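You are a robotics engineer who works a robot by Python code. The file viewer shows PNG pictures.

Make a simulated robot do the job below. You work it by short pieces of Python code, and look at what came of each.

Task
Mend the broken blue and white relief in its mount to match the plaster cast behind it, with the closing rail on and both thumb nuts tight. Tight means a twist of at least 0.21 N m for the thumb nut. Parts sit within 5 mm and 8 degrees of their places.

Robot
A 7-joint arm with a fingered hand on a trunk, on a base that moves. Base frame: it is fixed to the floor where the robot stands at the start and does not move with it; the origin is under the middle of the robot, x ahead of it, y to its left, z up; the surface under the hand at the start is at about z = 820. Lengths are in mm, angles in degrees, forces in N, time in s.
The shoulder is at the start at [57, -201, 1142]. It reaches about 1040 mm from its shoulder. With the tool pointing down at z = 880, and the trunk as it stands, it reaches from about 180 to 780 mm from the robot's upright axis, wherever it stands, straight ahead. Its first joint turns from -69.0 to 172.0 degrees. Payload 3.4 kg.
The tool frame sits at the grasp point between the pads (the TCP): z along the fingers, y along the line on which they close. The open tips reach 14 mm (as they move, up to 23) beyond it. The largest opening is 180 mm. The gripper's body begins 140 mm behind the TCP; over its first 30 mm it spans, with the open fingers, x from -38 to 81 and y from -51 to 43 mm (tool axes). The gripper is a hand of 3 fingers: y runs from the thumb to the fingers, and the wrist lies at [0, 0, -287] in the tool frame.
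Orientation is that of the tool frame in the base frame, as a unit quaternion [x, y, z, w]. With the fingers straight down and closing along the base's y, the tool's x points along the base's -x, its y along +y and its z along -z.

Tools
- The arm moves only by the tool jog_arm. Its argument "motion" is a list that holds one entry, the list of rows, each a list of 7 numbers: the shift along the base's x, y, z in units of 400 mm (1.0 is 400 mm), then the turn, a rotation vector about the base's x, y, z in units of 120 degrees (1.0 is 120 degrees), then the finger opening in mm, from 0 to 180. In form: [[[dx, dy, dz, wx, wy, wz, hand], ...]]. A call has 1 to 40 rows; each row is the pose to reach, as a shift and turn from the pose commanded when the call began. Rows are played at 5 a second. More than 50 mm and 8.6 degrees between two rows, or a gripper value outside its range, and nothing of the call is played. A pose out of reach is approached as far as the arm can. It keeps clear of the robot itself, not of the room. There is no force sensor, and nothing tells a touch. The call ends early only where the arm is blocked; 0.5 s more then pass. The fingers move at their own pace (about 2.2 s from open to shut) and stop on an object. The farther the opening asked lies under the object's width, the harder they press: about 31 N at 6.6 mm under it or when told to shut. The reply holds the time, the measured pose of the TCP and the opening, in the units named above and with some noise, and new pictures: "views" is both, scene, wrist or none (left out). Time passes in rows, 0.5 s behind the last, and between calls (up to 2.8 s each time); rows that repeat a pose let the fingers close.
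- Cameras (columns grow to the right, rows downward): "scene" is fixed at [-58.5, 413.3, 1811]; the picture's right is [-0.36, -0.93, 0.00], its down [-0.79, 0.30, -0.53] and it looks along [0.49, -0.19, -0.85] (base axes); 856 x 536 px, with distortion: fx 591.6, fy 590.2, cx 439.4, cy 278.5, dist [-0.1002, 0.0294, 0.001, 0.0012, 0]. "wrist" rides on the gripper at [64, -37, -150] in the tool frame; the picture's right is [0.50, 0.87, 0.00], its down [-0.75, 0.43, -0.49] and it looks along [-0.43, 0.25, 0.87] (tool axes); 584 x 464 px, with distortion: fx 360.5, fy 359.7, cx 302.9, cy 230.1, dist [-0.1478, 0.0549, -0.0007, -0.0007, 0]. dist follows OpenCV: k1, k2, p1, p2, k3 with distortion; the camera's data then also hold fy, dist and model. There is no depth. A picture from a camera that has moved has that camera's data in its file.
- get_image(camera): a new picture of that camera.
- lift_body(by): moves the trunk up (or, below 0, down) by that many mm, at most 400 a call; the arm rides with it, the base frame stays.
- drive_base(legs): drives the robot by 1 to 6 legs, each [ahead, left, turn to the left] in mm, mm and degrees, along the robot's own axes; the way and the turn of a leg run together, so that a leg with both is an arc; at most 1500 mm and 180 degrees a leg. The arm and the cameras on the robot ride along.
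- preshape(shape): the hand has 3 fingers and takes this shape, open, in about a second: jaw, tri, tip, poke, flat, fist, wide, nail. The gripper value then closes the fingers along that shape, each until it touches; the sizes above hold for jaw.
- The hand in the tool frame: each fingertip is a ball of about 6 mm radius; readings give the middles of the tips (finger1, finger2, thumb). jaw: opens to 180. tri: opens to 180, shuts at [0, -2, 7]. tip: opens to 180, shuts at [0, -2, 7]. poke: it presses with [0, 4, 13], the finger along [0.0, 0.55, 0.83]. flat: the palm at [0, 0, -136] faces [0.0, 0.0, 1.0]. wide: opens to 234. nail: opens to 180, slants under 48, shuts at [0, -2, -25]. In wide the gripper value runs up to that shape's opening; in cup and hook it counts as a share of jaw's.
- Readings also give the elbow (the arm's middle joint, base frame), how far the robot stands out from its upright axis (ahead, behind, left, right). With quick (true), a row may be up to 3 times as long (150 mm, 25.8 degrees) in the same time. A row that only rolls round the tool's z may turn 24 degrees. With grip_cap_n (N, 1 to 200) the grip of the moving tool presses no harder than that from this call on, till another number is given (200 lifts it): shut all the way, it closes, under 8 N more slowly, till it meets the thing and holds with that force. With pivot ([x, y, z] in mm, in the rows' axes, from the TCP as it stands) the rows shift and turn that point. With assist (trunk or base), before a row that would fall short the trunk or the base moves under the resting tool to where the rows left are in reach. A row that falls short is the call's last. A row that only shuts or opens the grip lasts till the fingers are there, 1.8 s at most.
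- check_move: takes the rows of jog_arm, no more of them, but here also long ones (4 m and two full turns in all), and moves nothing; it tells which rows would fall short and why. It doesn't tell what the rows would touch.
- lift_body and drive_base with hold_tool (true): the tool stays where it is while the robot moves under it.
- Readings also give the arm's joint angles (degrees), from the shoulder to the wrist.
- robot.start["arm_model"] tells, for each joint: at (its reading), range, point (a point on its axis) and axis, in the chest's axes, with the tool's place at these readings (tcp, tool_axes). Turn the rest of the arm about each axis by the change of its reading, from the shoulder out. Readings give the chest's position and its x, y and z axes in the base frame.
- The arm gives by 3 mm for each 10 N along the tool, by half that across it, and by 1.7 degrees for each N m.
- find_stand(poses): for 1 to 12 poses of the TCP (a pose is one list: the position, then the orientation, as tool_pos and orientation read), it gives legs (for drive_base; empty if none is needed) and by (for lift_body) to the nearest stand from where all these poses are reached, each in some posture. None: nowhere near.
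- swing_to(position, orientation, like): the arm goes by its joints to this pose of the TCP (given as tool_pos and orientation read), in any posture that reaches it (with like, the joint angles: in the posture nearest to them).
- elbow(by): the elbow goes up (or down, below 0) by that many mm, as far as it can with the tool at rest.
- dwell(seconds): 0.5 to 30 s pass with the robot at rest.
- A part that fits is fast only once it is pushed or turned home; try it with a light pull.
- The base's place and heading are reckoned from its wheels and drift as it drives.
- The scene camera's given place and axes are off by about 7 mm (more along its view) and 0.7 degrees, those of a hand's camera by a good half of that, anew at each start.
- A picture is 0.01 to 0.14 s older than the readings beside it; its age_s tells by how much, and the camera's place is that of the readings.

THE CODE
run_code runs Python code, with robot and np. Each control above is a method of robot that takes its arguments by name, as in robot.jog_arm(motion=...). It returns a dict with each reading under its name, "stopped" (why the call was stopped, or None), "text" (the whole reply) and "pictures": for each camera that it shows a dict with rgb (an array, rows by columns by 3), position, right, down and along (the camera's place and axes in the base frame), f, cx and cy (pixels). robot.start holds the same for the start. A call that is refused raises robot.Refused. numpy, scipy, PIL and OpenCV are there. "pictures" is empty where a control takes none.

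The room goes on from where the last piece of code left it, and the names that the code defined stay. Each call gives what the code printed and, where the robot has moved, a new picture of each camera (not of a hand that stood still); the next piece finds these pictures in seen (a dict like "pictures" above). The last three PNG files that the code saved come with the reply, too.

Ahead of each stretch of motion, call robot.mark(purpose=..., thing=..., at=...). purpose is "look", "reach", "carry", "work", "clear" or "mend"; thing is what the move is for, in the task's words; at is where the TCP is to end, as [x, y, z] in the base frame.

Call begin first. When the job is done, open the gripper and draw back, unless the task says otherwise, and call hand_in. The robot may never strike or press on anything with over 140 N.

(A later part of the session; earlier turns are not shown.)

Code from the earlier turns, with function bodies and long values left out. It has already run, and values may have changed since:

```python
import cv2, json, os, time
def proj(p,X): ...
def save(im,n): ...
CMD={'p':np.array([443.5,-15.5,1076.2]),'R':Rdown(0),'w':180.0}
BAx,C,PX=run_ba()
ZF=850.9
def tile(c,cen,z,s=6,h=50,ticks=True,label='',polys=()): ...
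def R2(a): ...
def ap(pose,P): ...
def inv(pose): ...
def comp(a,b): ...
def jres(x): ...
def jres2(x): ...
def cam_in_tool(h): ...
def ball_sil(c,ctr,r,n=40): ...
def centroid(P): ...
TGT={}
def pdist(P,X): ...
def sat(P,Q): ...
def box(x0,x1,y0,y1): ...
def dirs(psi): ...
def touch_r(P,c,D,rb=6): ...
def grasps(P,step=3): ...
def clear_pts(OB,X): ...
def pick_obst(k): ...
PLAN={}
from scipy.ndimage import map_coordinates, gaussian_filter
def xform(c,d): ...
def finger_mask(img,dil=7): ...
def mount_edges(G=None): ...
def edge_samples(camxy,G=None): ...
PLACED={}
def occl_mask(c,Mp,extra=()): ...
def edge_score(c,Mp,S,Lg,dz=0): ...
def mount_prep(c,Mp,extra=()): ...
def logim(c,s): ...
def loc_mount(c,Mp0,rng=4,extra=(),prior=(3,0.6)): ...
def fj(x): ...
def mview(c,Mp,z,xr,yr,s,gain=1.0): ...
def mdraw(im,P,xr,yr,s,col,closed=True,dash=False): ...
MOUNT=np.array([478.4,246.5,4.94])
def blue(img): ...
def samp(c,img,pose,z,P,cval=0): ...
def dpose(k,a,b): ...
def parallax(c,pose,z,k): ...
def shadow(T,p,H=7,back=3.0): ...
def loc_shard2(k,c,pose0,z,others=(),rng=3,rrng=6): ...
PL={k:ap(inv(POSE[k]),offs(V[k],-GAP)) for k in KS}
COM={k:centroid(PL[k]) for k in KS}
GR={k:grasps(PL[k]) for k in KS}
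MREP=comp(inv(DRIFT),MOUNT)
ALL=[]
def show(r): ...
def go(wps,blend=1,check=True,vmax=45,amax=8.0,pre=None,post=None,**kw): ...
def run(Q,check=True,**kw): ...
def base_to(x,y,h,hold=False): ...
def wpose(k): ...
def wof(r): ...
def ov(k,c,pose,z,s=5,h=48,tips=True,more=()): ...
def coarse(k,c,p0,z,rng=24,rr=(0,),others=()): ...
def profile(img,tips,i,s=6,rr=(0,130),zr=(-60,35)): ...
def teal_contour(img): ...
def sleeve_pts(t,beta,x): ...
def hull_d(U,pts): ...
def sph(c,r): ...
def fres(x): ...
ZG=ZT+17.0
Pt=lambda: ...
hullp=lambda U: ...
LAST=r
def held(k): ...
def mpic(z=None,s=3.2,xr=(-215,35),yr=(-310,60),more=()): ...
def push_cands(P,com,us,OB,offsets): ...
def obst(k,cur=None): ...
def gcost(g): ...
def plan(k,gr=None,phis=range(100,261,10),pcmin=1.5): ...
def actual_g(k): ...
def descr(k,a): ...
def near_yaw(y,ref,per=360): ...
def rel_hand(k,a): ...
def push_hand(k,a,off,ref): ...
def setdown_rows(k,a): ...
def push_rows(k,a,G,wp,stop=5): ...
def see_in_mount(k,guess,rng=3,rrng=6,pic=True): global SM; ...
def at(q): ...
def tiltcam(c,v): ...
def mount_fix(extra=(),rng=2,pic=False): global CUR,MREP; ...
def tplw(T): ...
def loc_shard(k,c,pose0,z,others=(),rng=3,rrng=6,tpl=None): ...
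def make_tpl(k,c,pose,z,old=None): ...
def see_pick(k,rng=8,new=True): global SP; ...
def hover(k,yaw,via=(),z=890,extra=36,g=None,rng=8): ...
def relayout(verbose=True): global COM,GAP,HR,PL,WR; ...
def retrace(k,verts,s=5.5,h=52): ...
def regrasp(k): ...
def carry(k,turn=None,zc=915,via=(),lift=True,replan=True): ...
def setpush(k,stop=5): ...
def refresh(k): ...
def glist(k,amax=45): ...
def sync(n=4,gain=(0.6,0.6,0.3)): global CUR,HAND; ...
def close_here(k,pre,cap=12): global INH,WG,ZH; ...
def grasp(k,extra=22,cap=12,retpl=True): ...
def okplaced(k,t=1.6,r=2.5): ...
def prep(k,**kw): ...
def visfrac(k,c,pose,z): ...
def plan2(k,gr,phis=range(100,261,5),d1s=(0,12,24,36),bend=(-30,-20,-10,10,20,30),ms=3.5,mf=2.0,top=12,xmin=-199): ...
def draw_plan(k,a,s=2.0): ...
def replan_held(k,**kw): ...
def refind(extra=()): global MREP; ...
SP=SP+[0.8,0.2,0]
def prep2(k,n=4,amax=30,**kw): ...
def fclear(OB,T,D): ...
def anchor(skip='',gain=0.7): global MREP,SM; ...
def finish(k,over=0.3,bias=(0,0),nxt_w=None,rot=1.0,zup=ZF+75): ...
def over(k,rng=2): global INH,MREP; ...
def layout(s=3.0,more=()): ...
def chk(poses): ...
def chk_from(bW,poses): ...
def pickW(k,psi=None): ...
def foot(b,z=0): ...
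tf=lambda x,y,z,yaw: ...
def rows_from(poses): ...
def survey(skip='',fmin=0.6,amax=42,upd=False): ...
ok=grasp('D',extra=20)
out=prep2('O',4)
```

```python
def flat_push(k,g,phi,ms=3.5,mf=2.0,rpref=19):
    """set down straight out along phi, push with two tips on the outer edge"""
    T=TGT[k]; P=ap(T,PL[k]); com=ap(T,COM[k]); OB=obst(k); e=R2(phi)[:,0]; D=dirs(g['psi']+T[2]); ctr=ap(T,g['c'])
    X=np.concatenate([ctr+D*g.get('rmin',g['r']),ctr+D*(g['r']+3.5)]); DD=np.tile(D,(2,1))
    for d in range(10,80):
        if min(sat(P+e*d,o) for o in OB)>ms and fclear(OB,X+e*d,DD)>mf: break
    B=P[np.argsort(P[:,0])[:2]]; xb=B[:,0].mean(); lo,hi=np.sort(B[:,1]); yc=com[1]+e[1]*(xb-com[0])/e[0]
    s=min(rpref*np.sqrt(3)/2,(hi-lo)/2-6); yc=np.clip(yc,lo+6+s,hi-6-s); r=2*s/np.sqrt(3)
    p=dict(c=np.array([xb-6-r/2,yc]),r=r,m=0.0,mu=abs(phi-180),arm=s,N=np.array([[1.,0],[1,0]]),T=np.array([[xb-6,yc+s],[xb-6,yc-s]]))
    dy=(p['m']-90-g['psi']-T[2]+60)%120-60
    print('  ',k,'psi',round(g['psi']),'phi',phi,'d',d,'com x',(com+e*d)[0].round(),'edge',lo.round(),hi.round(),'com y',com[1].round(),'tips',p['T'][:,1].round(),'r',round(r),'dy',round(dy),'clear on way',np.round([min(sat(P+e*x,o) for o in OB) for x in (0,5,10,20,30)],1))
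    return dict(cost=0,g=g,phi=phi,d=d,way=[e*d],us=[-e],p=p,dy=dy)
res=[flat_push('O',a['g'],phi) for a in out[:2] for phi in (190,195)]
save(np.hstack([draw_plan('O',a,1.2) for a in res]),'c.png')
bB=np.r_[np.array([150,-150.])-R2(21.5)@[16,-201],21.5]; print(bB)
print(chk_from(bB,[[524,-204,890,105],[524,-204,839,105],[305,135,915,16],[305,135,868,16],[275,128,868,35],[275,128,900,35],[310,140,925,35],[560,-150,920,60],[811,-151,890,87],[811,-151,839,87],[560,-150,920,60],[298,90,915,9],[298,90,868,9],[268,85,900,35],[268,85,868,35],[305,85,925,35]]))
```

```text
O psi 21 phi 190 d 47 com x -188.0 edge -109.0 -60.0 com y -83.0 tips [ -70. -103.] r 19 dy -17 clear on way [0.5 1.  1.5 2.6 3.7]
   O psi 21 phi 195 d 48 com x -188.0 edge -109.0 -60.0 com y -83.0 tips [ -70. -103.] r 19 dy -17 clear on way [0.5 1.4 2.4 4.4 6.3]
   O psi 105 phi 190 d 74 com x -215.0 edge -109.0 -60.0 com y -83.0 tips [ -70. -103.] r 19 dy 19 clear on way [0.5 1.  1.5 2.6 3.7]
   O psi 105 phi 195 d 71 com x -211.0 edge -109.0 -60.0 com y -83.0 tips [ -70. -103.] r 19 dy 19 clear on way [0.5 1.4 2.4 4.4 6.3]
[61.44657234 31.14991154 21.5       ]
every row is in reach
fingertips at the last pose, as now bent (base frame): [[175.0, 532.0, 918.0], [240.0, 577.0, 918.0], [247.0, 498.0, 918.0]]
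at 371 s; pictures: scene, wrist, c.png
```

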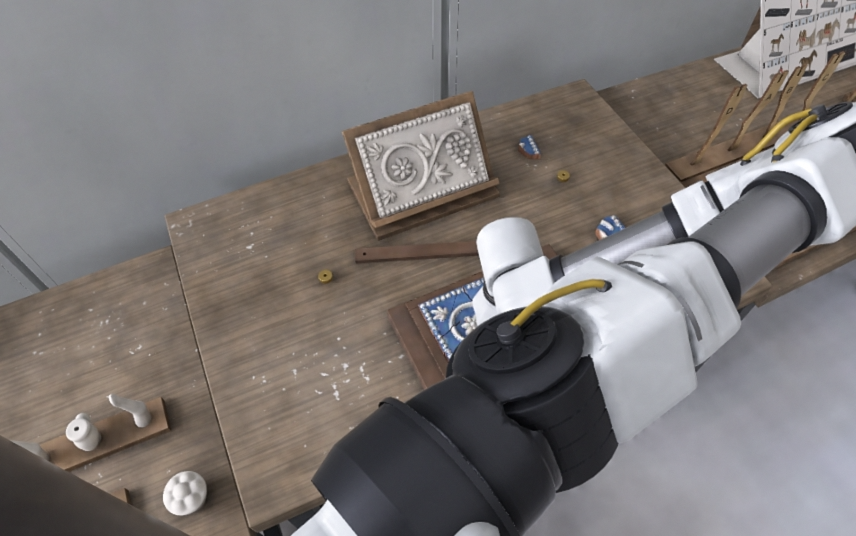

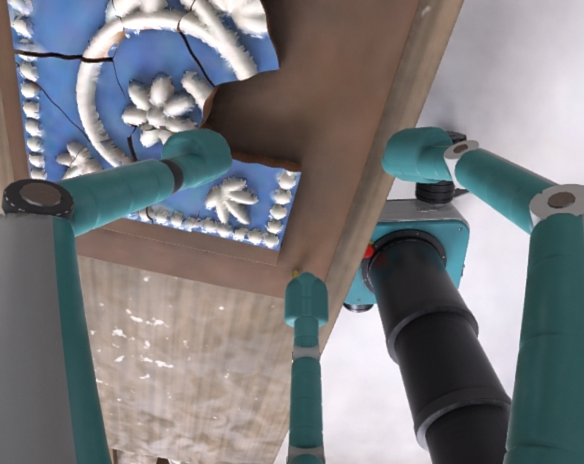

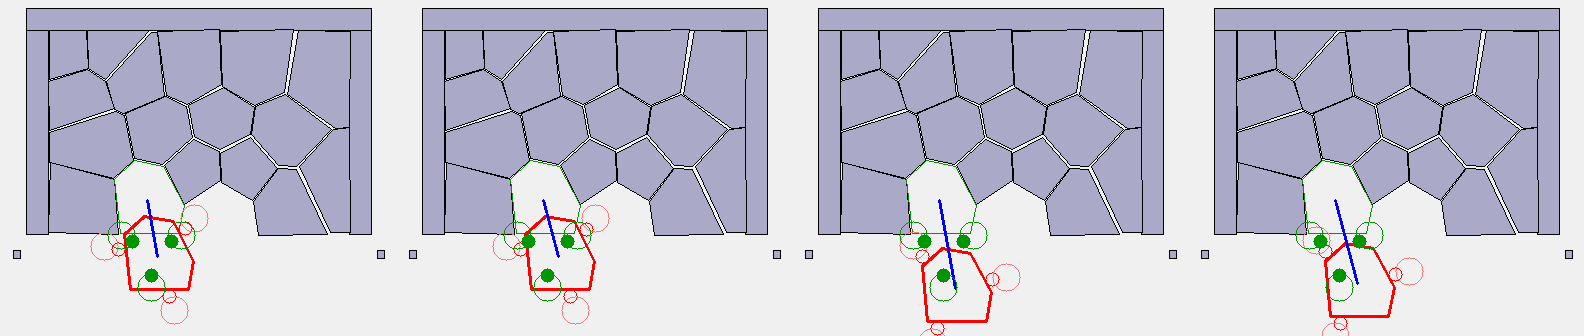

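```python
PLAN['O']=flat_push('O',out[0]['g'],192); print(PLAN['O']['g']['psi'])
bR=comp(comp(MREP,inv(MOUNT)),bB); b0=np.array(LAST['robot x, y, heading']); bR[2]=b0[2]; print(bR)
p=ap(wpose('O'),PLAN['O']['g']['c']); robot.mark(purpose='reach',thing='shard of the relief',at=at(np.r_[p,ZG]))
r=base_to(*bR); sync()
t=chk([[*p,890,141],[*p,839,141]]); print(t)
if t.startswith('every'): hover('O',141,extra=36,rng=24)
```

```text
O psi 21 phi 192 d 47 com x -188.0 edge -109.0 -60.0 com y -83.0 tips [ -70. -103.] r 19 dy -17 clear on way [0.5 1.2 1.9 3.3 4.8]
21.0
[66.52451159 37.09182326 20.9       ]
t 373.8 pos [412.8, -265.3, 921.7] w 79.7 q [57, 101, -112, 144, 44, -56, -91] 
base [71.6, 39.4, 21.2] [288.0, 268.0, 265.0, 669.0]
  sync [ 413.4 -266.   921.3] 78.42 err [-1.7  0.8  0.4] 0.0 tilt [-0.02 -0.1 ]
every row is in reach
fingertips at the last pose, as now bent (base frame): [[547.0, -251.0, 832.0], [486.0, -201.0, 832.0], [560.0, -172.0, 832.0]]
t 376.3 pos [531.3, -207.1, 889.7] w 88.6 q [58, 83, -101, 128, 57, -61, -155] 
  sync [ 530.8 -207.2  889.9] 140.53 err [ 1.6 -1.  -0.3] 0.2 tilt [-0.05 -0.08]
  shard off by [ 3.11 -0.47 -0.27] 0.04
at 376 s; pictures: scene, wrist, a.png
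```

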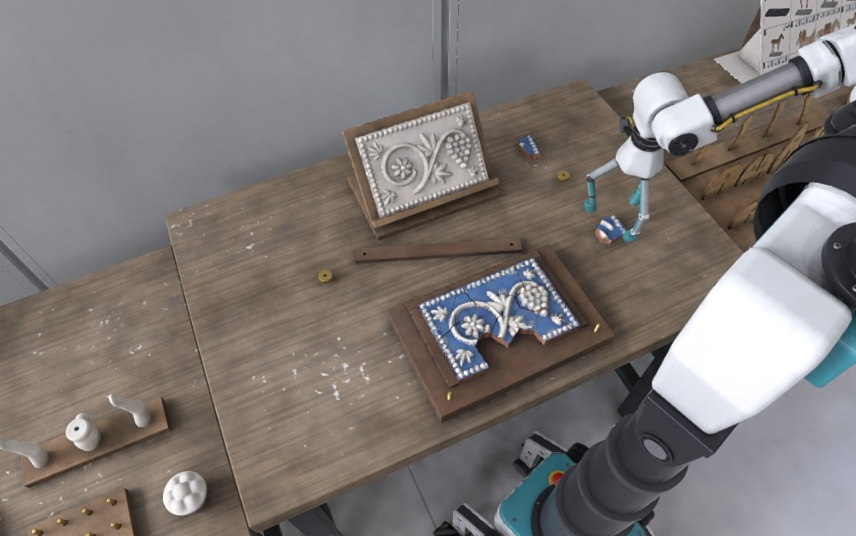

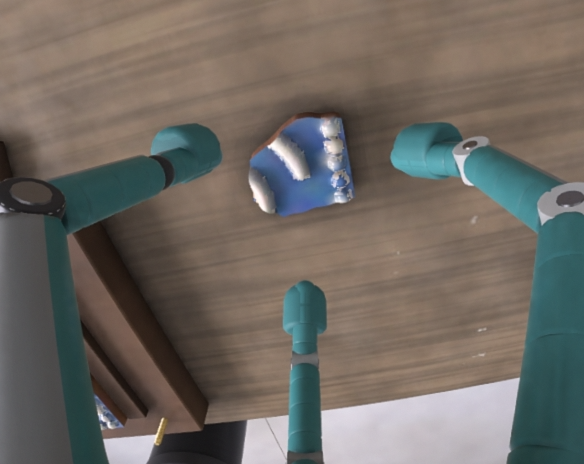

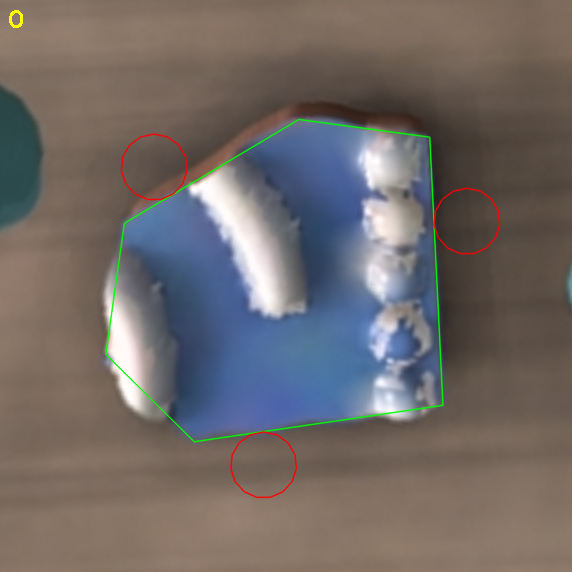

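```python
MREP=MREP+np.r_[dpose('O',SP,wpose('O'))[:2],0]
ok=grasp('O',extra=22)
if ok:
    PLAN['O']=flat_push('O',actual_g('O'),192)
    _over=over
    def over(k,rng=2):
        sync(); refind(held(k)); return _over(k)
    try: print(carry('O',turn=-90,replan=False))
    finally: over=_over
    survey(fmin=0.5)
```

```text
t 379.8 pos [533.5, -207.3, 838.5] w 50.7 q [56, 78, -105, 121, 53, -55, -152] 
  sync [ 533.6 -207.6  839.1] 140.08 err [ 1.  -1.  -1.6] -0.1 tilt [-0.11  0.03]
  tips [[25.3, 14.7, 6.8], [-26.6, 17.7, 7.6], [-0.3, -29.6, 6.3]] expected w 54.6
  moved by [-0.94  0.31  0.95] 0.03
   O psi 140 phi 192 d 47 com x -188.0 edge -109.0 -60.0 com y -83.0 tips [ -70. -103.] r 19 dy -16 clear on way [0.5 1.2 1.9 3.3 4.8]
t 384.0 pos [304.5, 137.5, 901.8] w 50.4 q [43, 28, -96, 135, 41, -100, -14] 
  sync [305.2 137.7 901. ] 50.61 err [-1.1 -2.6  1.9] -0.1 tilt [-0.13 -0.02]
  coarse [ 0.114  2.    -2.     0.   ] 6872
  mount [490.25 244.74   4.48] shift at hand [-0.07 -0.03 -0.02] tilt,dz [-0.01  0.03  0.03] n 138
  sync [304.9 137.1 901.4] 50.58 err [-0.5 -1.1  1.3] -0.1 tilt [-0.13 -0.02]
  mount [489.29 245.04   4.69] shift at hand [-0.58 -0.37  0.21] tilt,dz [-0.02 -0.07  0.22] n 140
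  in hand [ 0.54 -0.   -0.44] 0.07 50.4
True
   others (moved | vs target): {'J': ([-1.0, 1.6, -0.8], [-0.8, 1.7, -2.4]), 'R': ([0.1, 1.7, 0.3], [-0.2, 2.3, 0.1]), 'B': ([0.2, 2.4, 0.0], [-1.3, 3.1, 0.1]), 'C': ([0.1, 2.1, -0.5], [-0.7, 2.7, -0.1])}
at 384 s; pictures: scene, wrist, a.png, c.png
```

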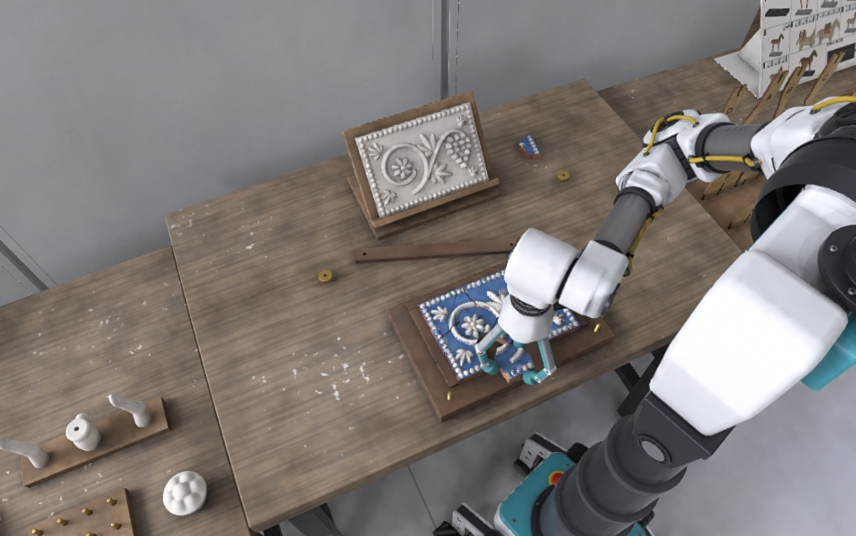

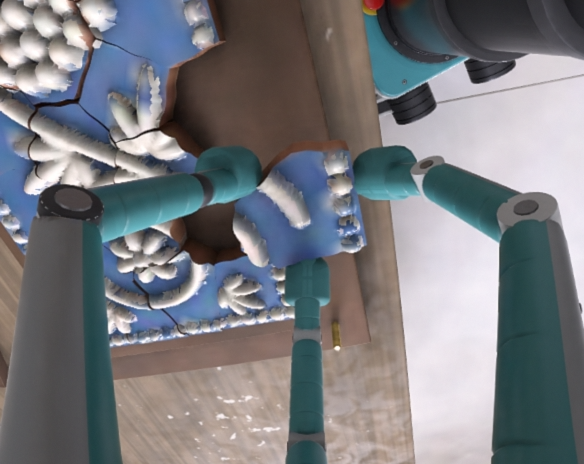

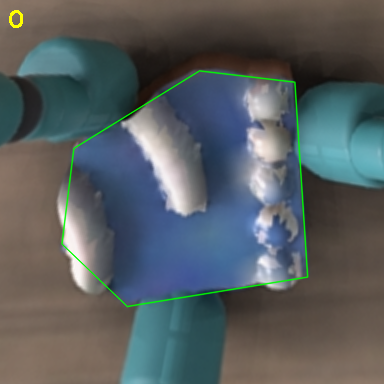

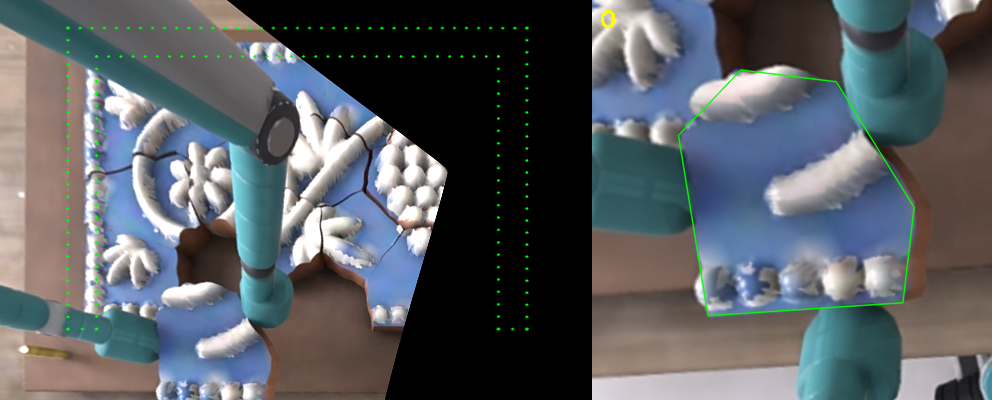

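```python
anchor('',0.85)
a=PLAN['O']; a['way']=[a['way'][0]*49/47]
setpush('O',9); anchor('O',1.0); survey('O'); print(dpose('O',SM,TGT['O']))
```

```text
anchor [0.1  1.48] ['J', 'R', 'B']
t 386.4 pos [305.5, 137.9, 865.8] w 60.3 q [42, 28, -99, 131, 37, -95, -17] 
t 390.1 pos [303.3, 147.0, 867.9] w 26.5 q [38, 27, -96, 130, 36, -98, -2] 
  sync [303.1 147.  868. ] 34.77 err [-0.4  4.1 -0.5] 0.1 tilt [0.07 0.01]
  mount [489.32 245.85   4.26] shift at hand [-0.69  0.71 -0.42] tilt,dz [-0.1   0.03 -0.33] n 133
   O vs guess [ 4.41  2.31 -1.28] vs target [-4.39  0.44 -1.28] 0.08
   others (moved | vs target): {'C': ([1.4, 1.4, -0.0], [0.6, 2.1, 0.4])}
[-4.39  0.44 -1.28]
at 390 s; pictures: scene, wrist, a.png
```

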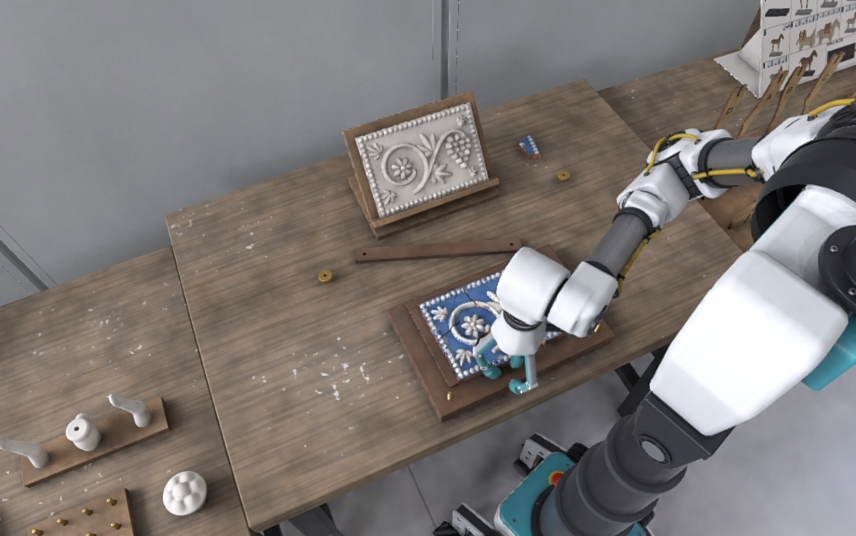

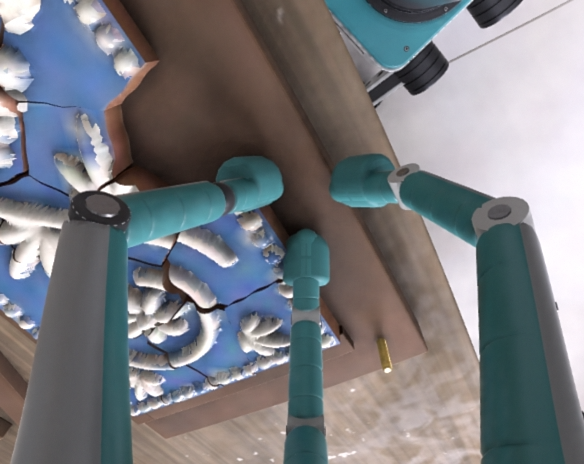

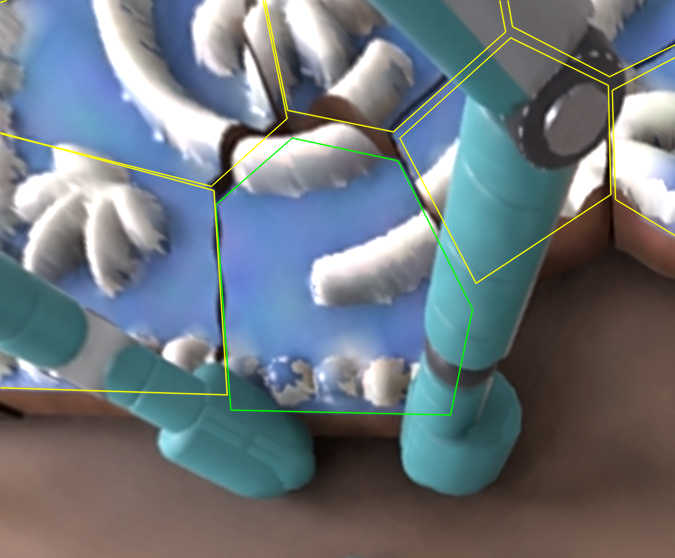

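```python
finish('O',over=0.5,bias=(1.2,1.0),nxt_w=75); survey('O')
print({k:ap(PLACED.get(k,TGT[k]),PL[k])[:,0].min().round(1) for k in 'DOKCP'})
refresh('K'); print([(round(g['psi']),round(g['al']),round(g['vm']),round(g['gap'])) for g in GR['K'] if g['vm']>2])
```

```text
t 392.6 pos [303.3, 143.5, 924.9] w 73.1 q [41, 26, -92, 137, 42, -105, 0] 
  sync [302.5 144.  925.7] 35.93 err [-0.  -1.9 -0.8] -0.2 tilt [-0.01  0.22]
  mount [489.62 246.79   4.21] shift at hand [ 0.21  1.11 -0.05] tilt,dz [-0.02  0.04 -0.09] n 182
   anchor [0.97 0.4 ] ['Q', 'B', 'C', 'D']
   O vs guess [ 0.   -0.02  0.03] vs target [-0.85 -0.51  0.04] 0.05
   others (moved | vs target): {'Q': ([1.0, 0.3, -0.2], [0.4, 0.1, -0.9]), 'B': ([0.3, 0.4, 0.5], [-1.2, 1.2, 0.6]), 'C': ([0.5, 0.1, 0.2], [-0.3, 0.7, 0.7]), 'D': ([-0.3, -0.4, 0.4], [0.2, -0.6, -1.4])}
{'D': np.float64(-169.9), 'O': np.float64(-170.3), 'K': np.float64(-169.5), 'C': np.float64(-170.4), 'P': np.float64(-168.3)}
[(0, 33, 7, 149), (3, 36, 5, 149), (6, 39, 3, 149), (21, 28, 3, 149), (24, 31, 5, 149), (27, 34, 4, 149), (30, 37, 2, 149), (72, 41, 3, 146), (75, 38, 5, 146), (78, 35, 6, 146), (81, 32, 7, 146), (84, 29, 8, 146), (87, 26, 7, 146), (90, 23, 6, 146), (93, 20, 4, 146), (111, 31, 3, 149), (114, 28, 5, 149), (117, 30, 8, 149)]
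at 393 s; pictures: scene, wrist, b.png
```

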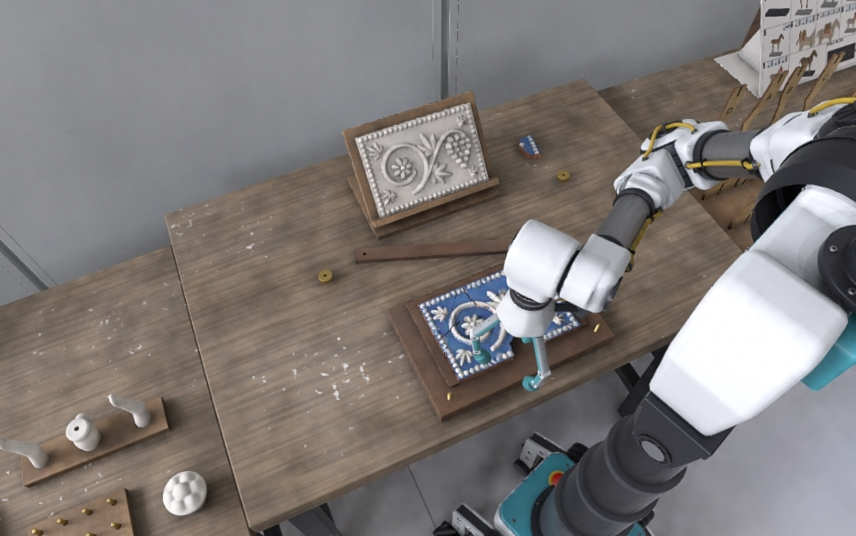

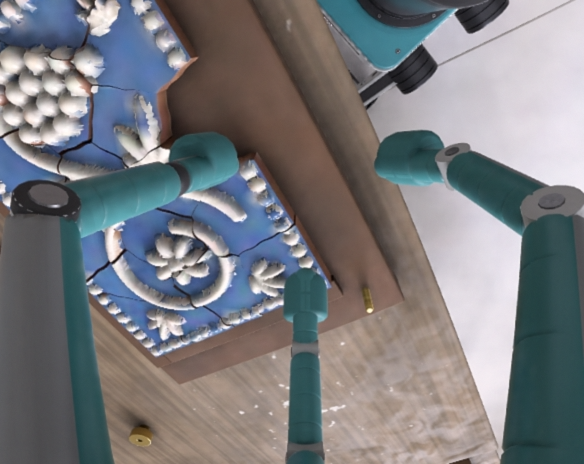

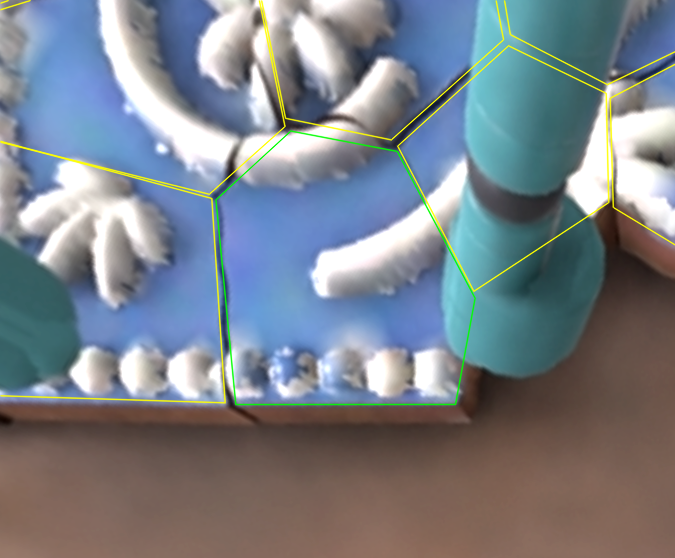

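```python
gs={round(g['psi']):g for g in GR['K']}
def flat_push(k,g,phi,ms=3.5,mf=2.0,rpref=19):
    T=TGT[k]; P=ap(T,PL[k]); com=ap(T,COM[k]); OB=obst(k); e=R2(phi)[:,0]; D=dirs(g['psi']+T[2]); ctr=ap(T,g['c'])
    X=np.concatenate([ctr+D*g.get('rmin',g['r']),ctr+D*(g['r']+3.5)]); DD=np.tile(D,(2,1))
    for d in range(10,80):
        if min(sat(P+e*d,o) for o in OB)>ms and fclear(OB,X+e*d,DD)>mf: break
    B=P[np.argsort(P[:,0])[:2]]; xb=B[:,0].mean(); lo,hi=np.sort(B[:,1]); yc=com[1]+e[1]*(xb-com[0])/e[0]
    s=min(rpref*np.sqrt(3)/2,(hi-lo)/2-6); yc=np.clip(yc,lo+6+s,hi-6-s); r=2*s/np.sqrt(3)
    p=dict(c=np.array([xb-6-r/2,yc]),r=r,m=0.0,mu=abs(phi-180),arm=s,N=np.array([[1.,0],[1,0]]),T=np.array([[xb-6,yc+s],[xb-6,yc-s]]))
    dy=(p['m']-90-g['psi']-T[2]+60)%120-60
    print('  ',k,'psi',round(g['psi']),'phi',phi,'d',d,'com x',(com+e*d)[0].round(),'r',round(r),'dy',round(dy),'clear on way',np.round([min(sat(P+e*x,o) for o in OB) for x in (0,5,10,20,30)],1))
    return dict(cost=0,g=g,phi=phi,d=d,way=[e*d],us=[-e],p=p,dy=dy)
res=[flat_push('K',gs[ps],180,rpref=22) for ps in (87,117,24)]
save(np.hstack([draw_plan('K',a,1.6) for a in res]),'c.png')
print(PL['K'],COM['K'],TGT['K'])
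```

```text
K psi 87 phi 180 d 33 com x -185.0 r 22 dy 26 clear on way [-0.4  1.2  2.1  3.7  5.4]
   K psi 117 phi 180 d 54 com x -206.0 r 22 dy -4 clear on way [-0.4  1.2  2.1  3.7  5.4]
   K psi 24 phi 180 d 33 com x -185.0 r 22 dy -31 clear on way [-0.4  1.2  2.1  3.7  5.4]
[[ 27.91204488 -18.46778823]
 [-36.22875725 -10.91186441]
 [-29.1764041   11.81079887]
 [  3.07306286  28.14949359]
 [ 26.78659454   9.61621284]] [-1.30541236  2.20917246] [-154.42455359 -144.56937766  -83.2813991 ]
at 393 s; pictures: c.png
```

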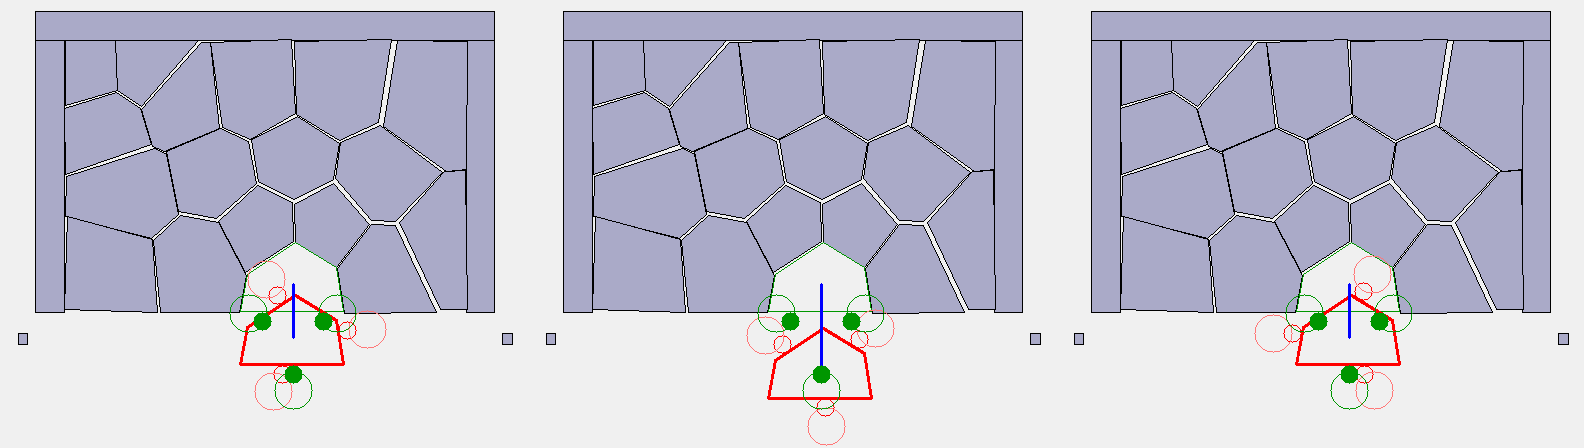

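```python
PLAN['K']=res[0]; p=ap(wpose('K'),PLAN['K']['g']['c']); print(p)
t=chk([[540,-150,920,65],[690,-185,915,80],[*p,890,87],[*p,839,87]]); print(t)
if t.startswith('every'): hover('K',87,via=[(np.array([545,-160,922.]),65,None),(np.array([700,-188,918.]),80,None),(np.r_[p+[-40,-12],908],85,None)],extra=30,rng=10)
```

```text
[ 822.8443531 -150.6269629]
every row is in reach
fingertips at the last pose, as now bent (base frame): [[801.0, -187.0, 832.0], [804.0, -112.0, 832.0], [866.0, -154.0, 832.0]]
t 397.2 pos [822.7, -152.6, 889.8] w 74.3 q [63, 48, -81, 66, 77, -72, -136] 
  sync [ 822.5 -151.9  889.8] 86.45 err [-0.6 -2.1 -0.7] 0.3 tilt [0.26 0.1 ]
  shard off by [ 0.51  0.29 -0.34] 0.05
at 397 s; pictures: scene, wrist, a.png
```

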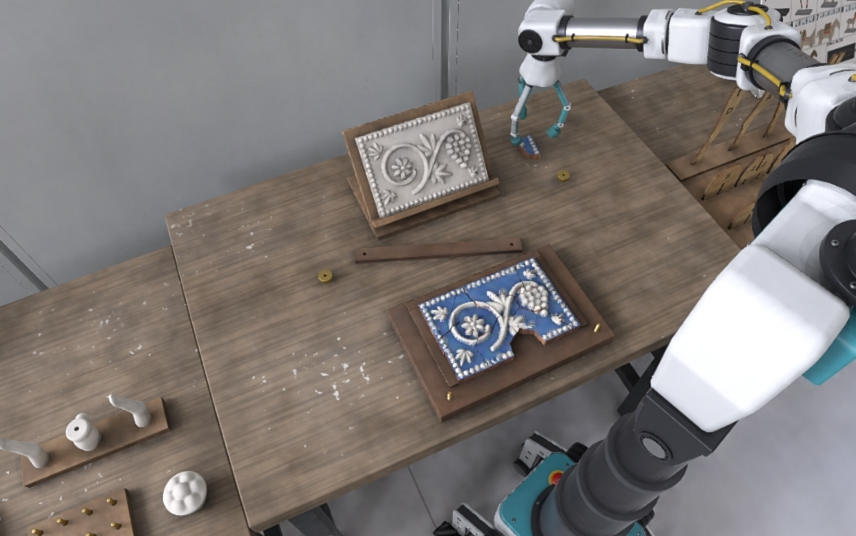

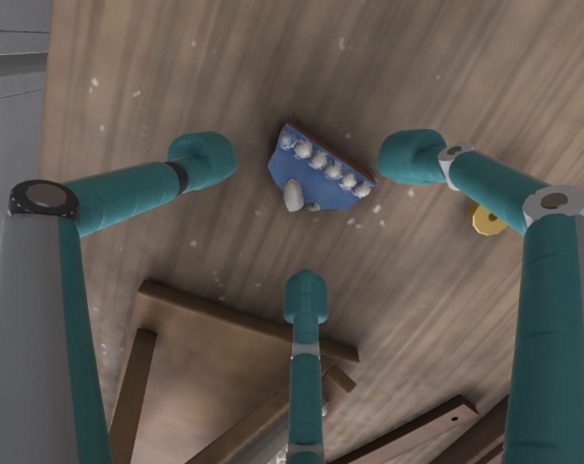

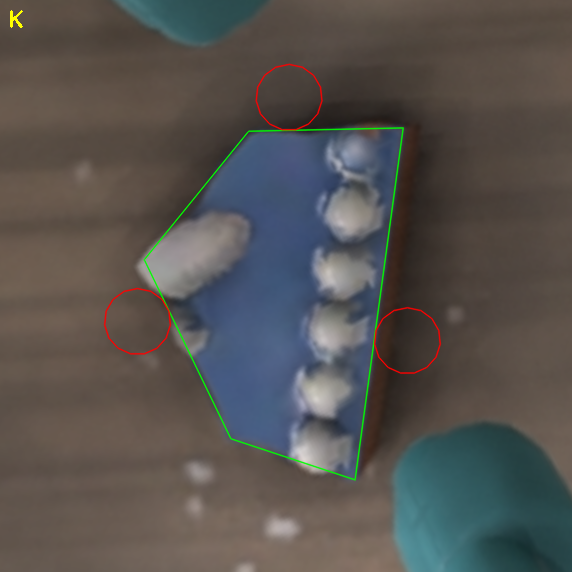

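```python
ok=grasp('K',extra=20)
if ok:
    PLAN['K']=flat_push('K',actual_g('K'),180,mf=3,rpref=22)
    p0=CMD['p'].copy(); y0=CMD['yaw']
    print(carry('K',turn=-78,lift=False,replan=False,via=[(p0+[0,0,22],y0),(p0+[-28,-10,66],y0-3),(np.array([690,-185,915.]),y0-16),(np.array([550,-155,915.]),y0-32)])); survey(fmin=0.5)
```

```text
t 400.4 pos [823.5, -150.1, 838.7] w 39.5 q [60, 43, -81, 58, 77, -68, -139] 
  sync [ 823.5 -150.7  839.4] 86.05 err [ 0.2 -0.5 -0.5] 0.2 tilt [0.2  0.04]
  tips [[21.4, 12.6, 6.5], [-23.8, 13.1, 7.0], [-0.6, -22.6, 5.9]] expected w 44.8
  moved by [-2.1   1.17 -3.36] 0.04
   K psi 90 phi 180 d 36 com x -188.0 r 22 dy 23 clear on way [-0.4  1.2  2.1  3.7  5.4]
t 405.0 pos [315.9, 81.6, 899.3] w 37.9 q [36, 37, -91, 141, 36, -101, 19] 
  sync [315.6  82.2 900.8] 11.38 err [ 0.2 -1.1  0.2] -0.0 tilt [-0.38 -0.04]
  mount [489.41 246.95   4.18] shift at hand [-1.23 -0.22 -0.03] tilt,dz [ 0.07 -0.17  0.75] n 317
  in hand [-0.21  1.03 -0.28] 0.07 37.9
True
   others (moved | vs target): {'R': ([1.8, -0.4, 1.1], [1.5, 0.1, 0.8]), 'B': ([1.3, 0.3, 0.6], [-0.2, 1.1, 0.7])}
at 405 s; pictures: scene, wrist, a.png, c.png
```

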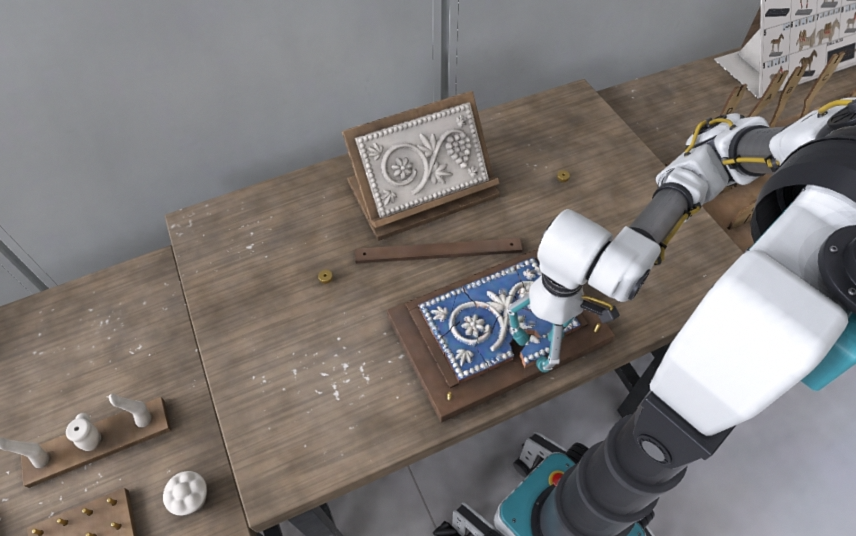

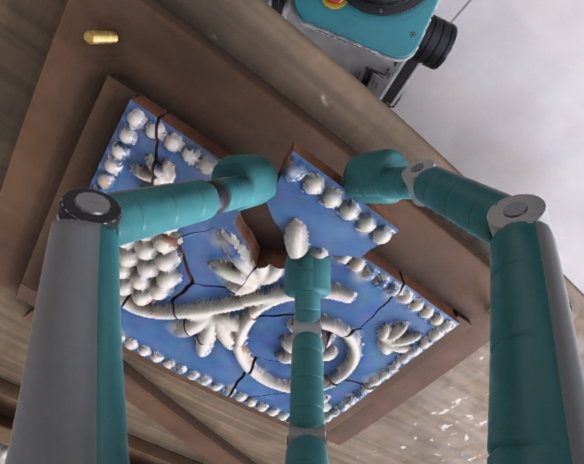

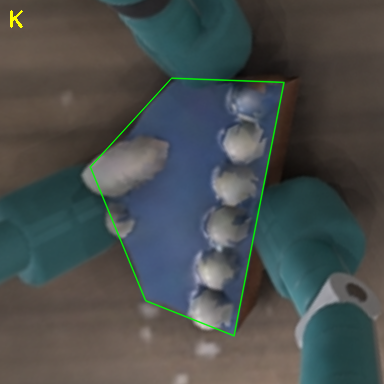

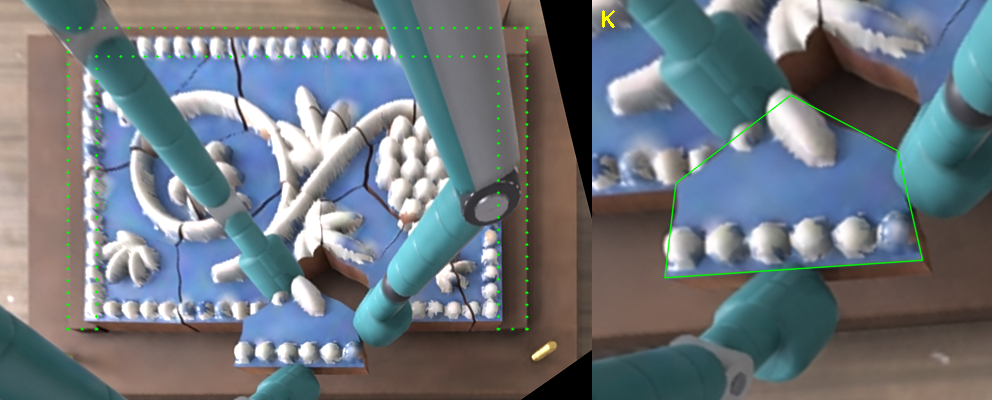

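```python
anchor('',0.7)
setpush('K',12); anchor('K',1.0); survey('K'); print(dpose('K',SM,TGT['K']))
```

```text
anchor [ 1.1  -0.04] ['R', 'B']
t 407.2 pos [316.3, 82.4, 868.3] w 52.5 q [35, 37, -94, 136, 32, -96, 17] 
t 410.5 pos [302.5, 91.5, 869.0] w 31.1 q [39, 35, -99, 136, 33, -95, -1] 
  sync [302.9  90.7 868.2] 34.1 err [-0.1  1.3  0.4] -0.1 tilt [-0.13  0.07]
  mount [489.8  245.5    4.14] shift at hand [-0.81 -1.37 -0.04] tilt,dz [ 0.06 -0.02  0.33] n 140
   K vs guess [ 4.19  2.02 -0.67] vs target [-7.81  2.02 -0.67] 0.09
   anchor [0.92 0.18] ['P', 'C']
   others (moved | vs target): {'P': ([-0.5, 0.3, 0.4], [0.5, -0.3, 1.0]), 'C': ([0.5, -0.3, 0.4], [-0.2, 0.3, 0.8])}
[-8.73  1.84 -0.67]
at 410 s; pictures: scene, wrist, a.png
```

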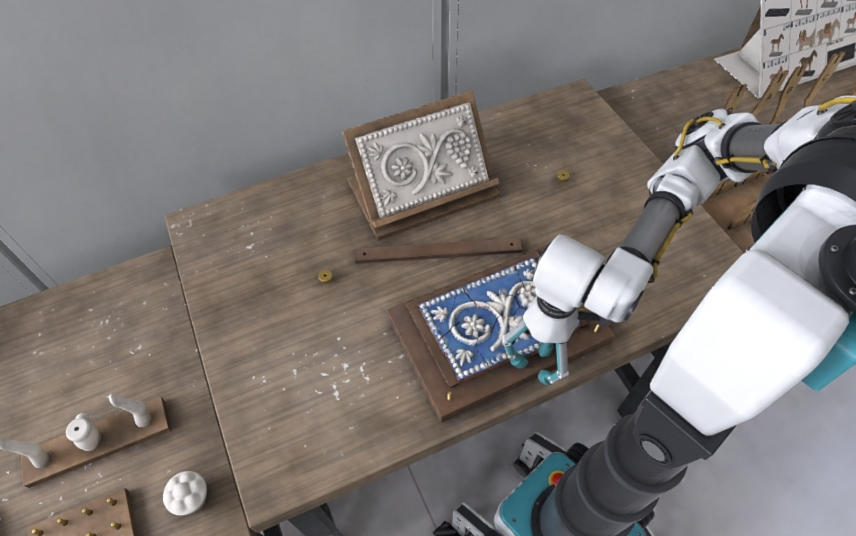

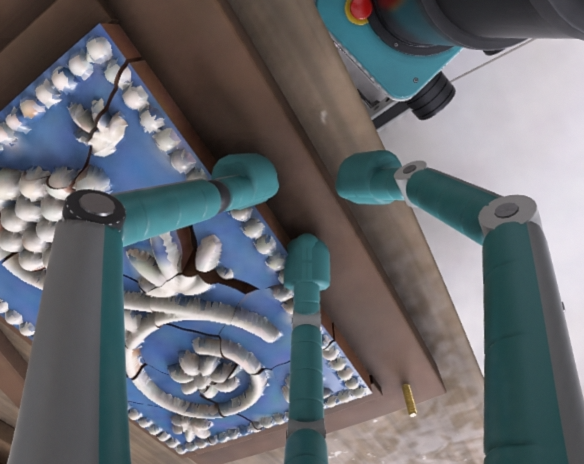

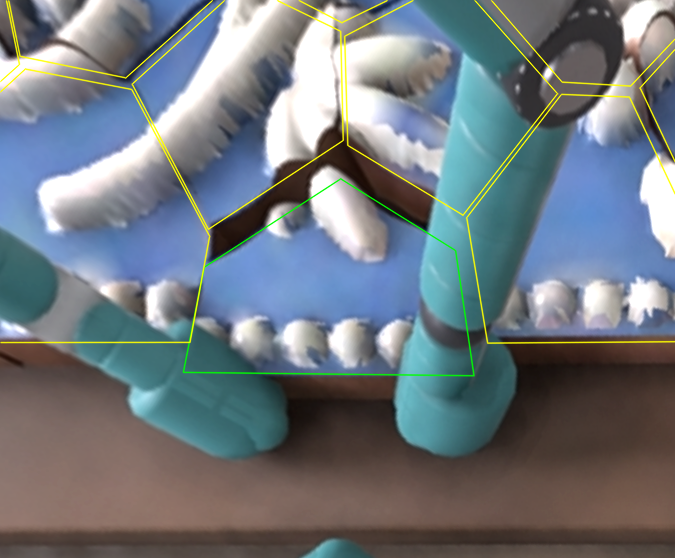

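```python
finish('K',over=1.3,nxt_w=70); survey('K')
print({k:ap(PLACED.get(k,TGT[k]),PL[k])[:,0].min().round(1) for k in 'DOKCP'})
save(mpic(ZF,3.6,(-215,-120),(-300,50)),'a.png')
```

```text
t 413.4 pos [306.3, 89.1, 925.1] w 68.5 q [43, 35, -96, 144, 40, -101, 2] 
  sync [306.3  88.7 925.8] 34.68 err [ 0.3  0.2 -0.3] -0.2 tilt [-0.09  0.18]
  mount [489.02 246.54   4.35] shift at hand [-1.11  0.12  0.21] tilt,dz [ 0.01 -0.02  0.05] n 255
   anchor [0.62 0.16] ['P', 'J', 'R', 'C', 'O']
   K vs guess [-0.   -0.01  0.01] vs target [0.45 0.04 0.26] 0.03
   others (moved | vs target): {'P': ([-0.6, 0.1, -0.0], [0.4, -0.5, 0.6]), 'J': ([-0.6, 0.2, -0.6], [-0.3, 0.3, -2.1]), 'R': ([0.6, -0.5, 1.2], [0.3, 0.1, 1.0]), 'C': ([0.6, -0.2, 0.0], [-0.2, 0.4, 0.4]), 'O': ([0.3, 0.6, 0.1], [-0.6, 0.1, 0.2])}
{'D': np.float64(-169.9), 'O': np.float64(-170.3), 'K': np.float64(-169.2), 'C': np.float64(-170.4), 'P': np.float64(-168.3)}
at 413 s; pictures: scene, wrist, b.png, a.png
```

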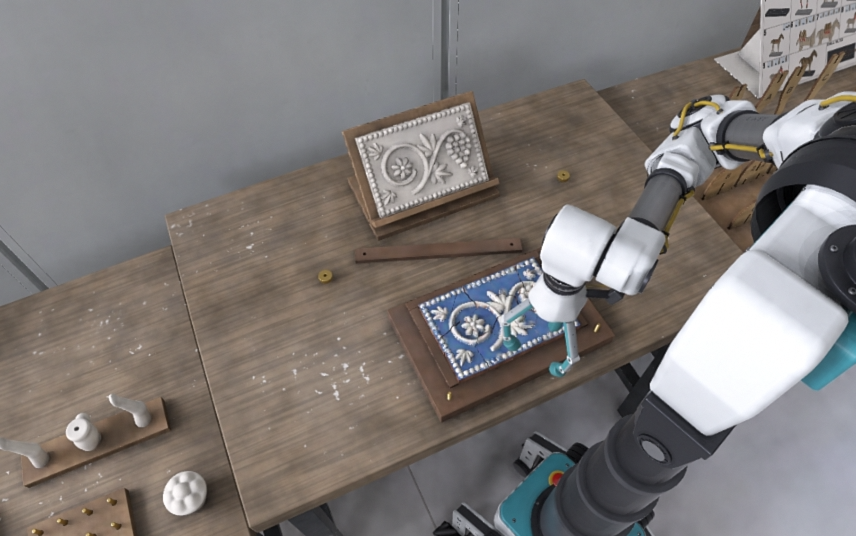

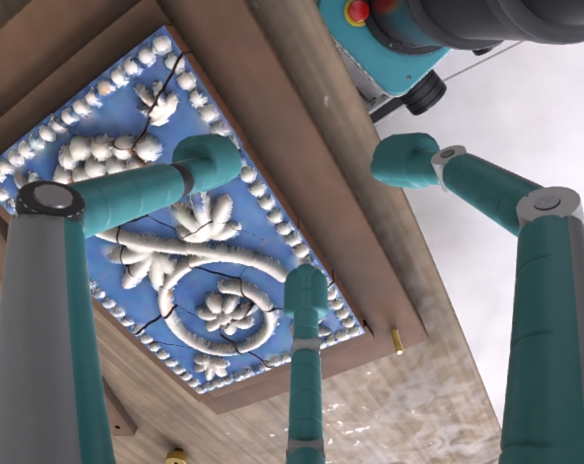

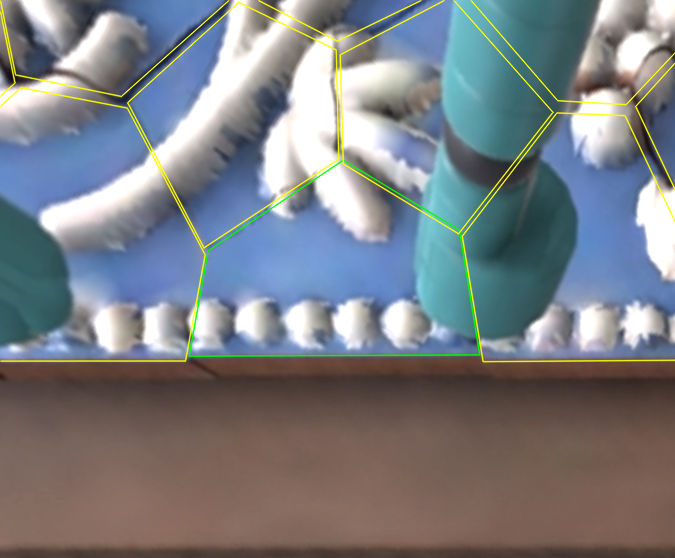

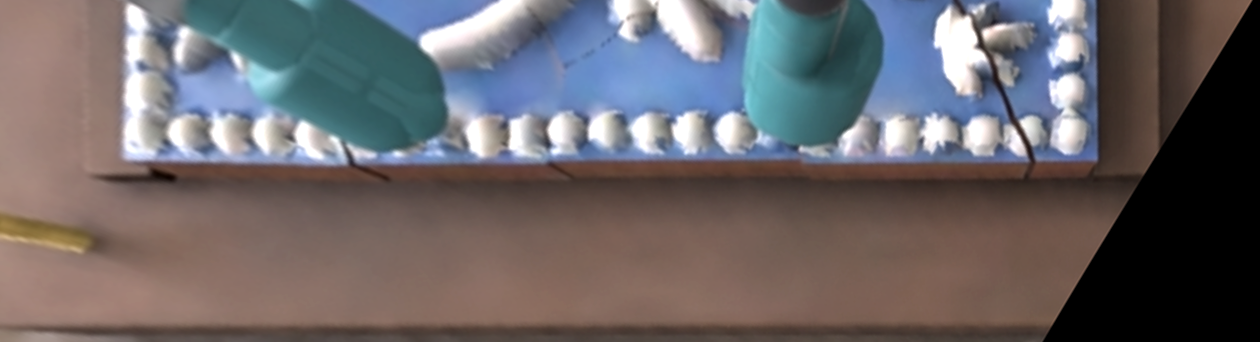

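```python
print([k for k in PX.keys()] if isinstance(PX,dict) else type(PX))
print(C.keys())
hL=np.array([649.4,300.7,834.1]); hR=np.array([565.1,9.1,834.1])
def vis(c,X,m=12):
    d=X-c['position']; 
    if d@c['along']<0.6*np.linalg.norm(d): return False
    u=proj(c,X[None])[0]; H,W_=c['rgb'].shape[:2]
    if not(m<u[0]<W_-m and m<u[1]<H-m): return False
    return not finger_mask(c['rgb'],3)[int(u[1]),int(u[0])]
for nm,h in (('L',hL),('R',hR)):
    L=[(round(np.linalg.norm(h-c['position'])),i) for i,c in enumerate(ALL) if vis(c,h)]; print(nm,sorted(L)[:14])
    L=[(round(np.linalg.norm(h-c['position'])),i) for i,c in C.items() if vis(c,h)]; print(nm,sorted(L)[:14])
```

```text
['holeL', 'holeR', 'nutL', 'nutR', 'mFL', 'mFR', 'inL', 'inR', 'castTR', 'oFR', 't1', 't2', 't3', 't4', 'tFR', 'mNR', 'studR', 'eRo', 't5', 'oFL', 'eLi', 'eLo', 'mNL', 'studL', 't6', 't7', 't8', 't9', 't10', 't11', 't12', 't13']
dict_keys(['S', 'w0', 'r1', 'r2', 'r3', 'm1', 'l1', 'l2', 'l3', 'l4', 'SB', 'S2', 'S4'])
L [(248, 79), (347, 6), (352, 8), (360, 34), (385, 9), (391, 40), (395, 7), (418, 67), (430, 42), (441, 66), (458, 12), (471, 29), (474, 94), (486, 5)]
L [(313, 'l3'), (416, 'l1'), (526, 'm1'), (593, 'w0'), (1215, 'S'), (1215, 'S2'), (1215, 'S4'), (1215, 'SB')]
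R [(230, 33), (256, 54), (288, 41), (292, 53), (297, 29), (328, 40), (331, 8), (357, 69), (370, 81), (373, 98), (380, 83), (386, 6), (422, 96)]
R [(438, 'r3'), (438, 'w0'), (1231, 'S'), (1231, 'S2'), (1231, 'S4'), (1231, 'SB')]
at 413 s; pictures: none, as the robot has not moved
```

```python
def find_hole(c,h,rad=16):
    t=tile(c,h[:2],h[2],s=4,h=rad,ticks=False).astype(float).sum(2); g=gaussian_filter(t,4)-gaussian_filter(t,14); i,j=np.unravel_index(np.argmin(g[12:-12,12:-12]),(t.shape[0]-24,)*2); i+=12;j+=12
    return h[:2]+np.array([rad-i/4,rad-j/4])
def rtile(c,cen,ang,z,s=7,hx=24,hy=32,label='',gain=1.0):
    a=(np.arange(int(2*hx*s))-hx*s)/s; b=(np.arange(int(2*hy*s))-hy*s)/s; X,Y=np.meshgrid(-a,-b,indexing='ij'); P=np.stack([X,Y],-1)@R2(ang).T+cen
    uv=proj(c,np.concatenate([P,np.full(X.shape+(1,),z)],-1)).astype(np.float32); t=cv2.remap(c['rgb'],uv[...,0],uv[...,1],cv2.INTER_CUBIC); t=np.clip(t*gain,0,255).astype(np.uint8)
    for u in range(-200,201,5):
        if abs(u)<hy: p=int((hy+u)*s); cv2.line(t,(p,0),(p,10 if u%10==0 else 5),(255,255,0),1)
        if abs(u)<hx: p=int((hx+u)*s); cv2.line(t,(0,p),(10 if u%10==0 else 5,p),(255,255,0),1)
    cv2.putText(t,label,(14,30),0,0.6,(255,255,0),2); return t
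ims=[]
for h,L in ((hL,(79,6,8)),(hR,(33,54,41))):
    row=[]
    for i in L:
        c=ALL[i]; p=find_hole(c,h); row.append(rtile(c,p,-16.1,h[2],label=str(i),gain=1.3)); d=c['position']-np.r_[p,h[2]]; print(i,p.round(1),(R2(16.1)@d[:2]/d[2]).round(2))
    ims.append(np.hstack(row))
save(np.vstack(ims),'a.png')
save(np.hstack([ALL[33]['rgb'],ALL[79]['rgb']]),'b.png')
```

```text
79 [659.4 301.7] [0.4  0.49]
6 [645.6 300. ] [-0.84 -0.41]
8 [647.9 299.7] [-1.32 -0.95]
33 [560.8   7.6] [ 0.39 -1.02]
54 [563.1  -1.9] [ 0.93 -0.84]
41 [5.636e+02 1.000e-01] [-1.2   0.18]
at 413 s; pictures: a.png, b.png
```

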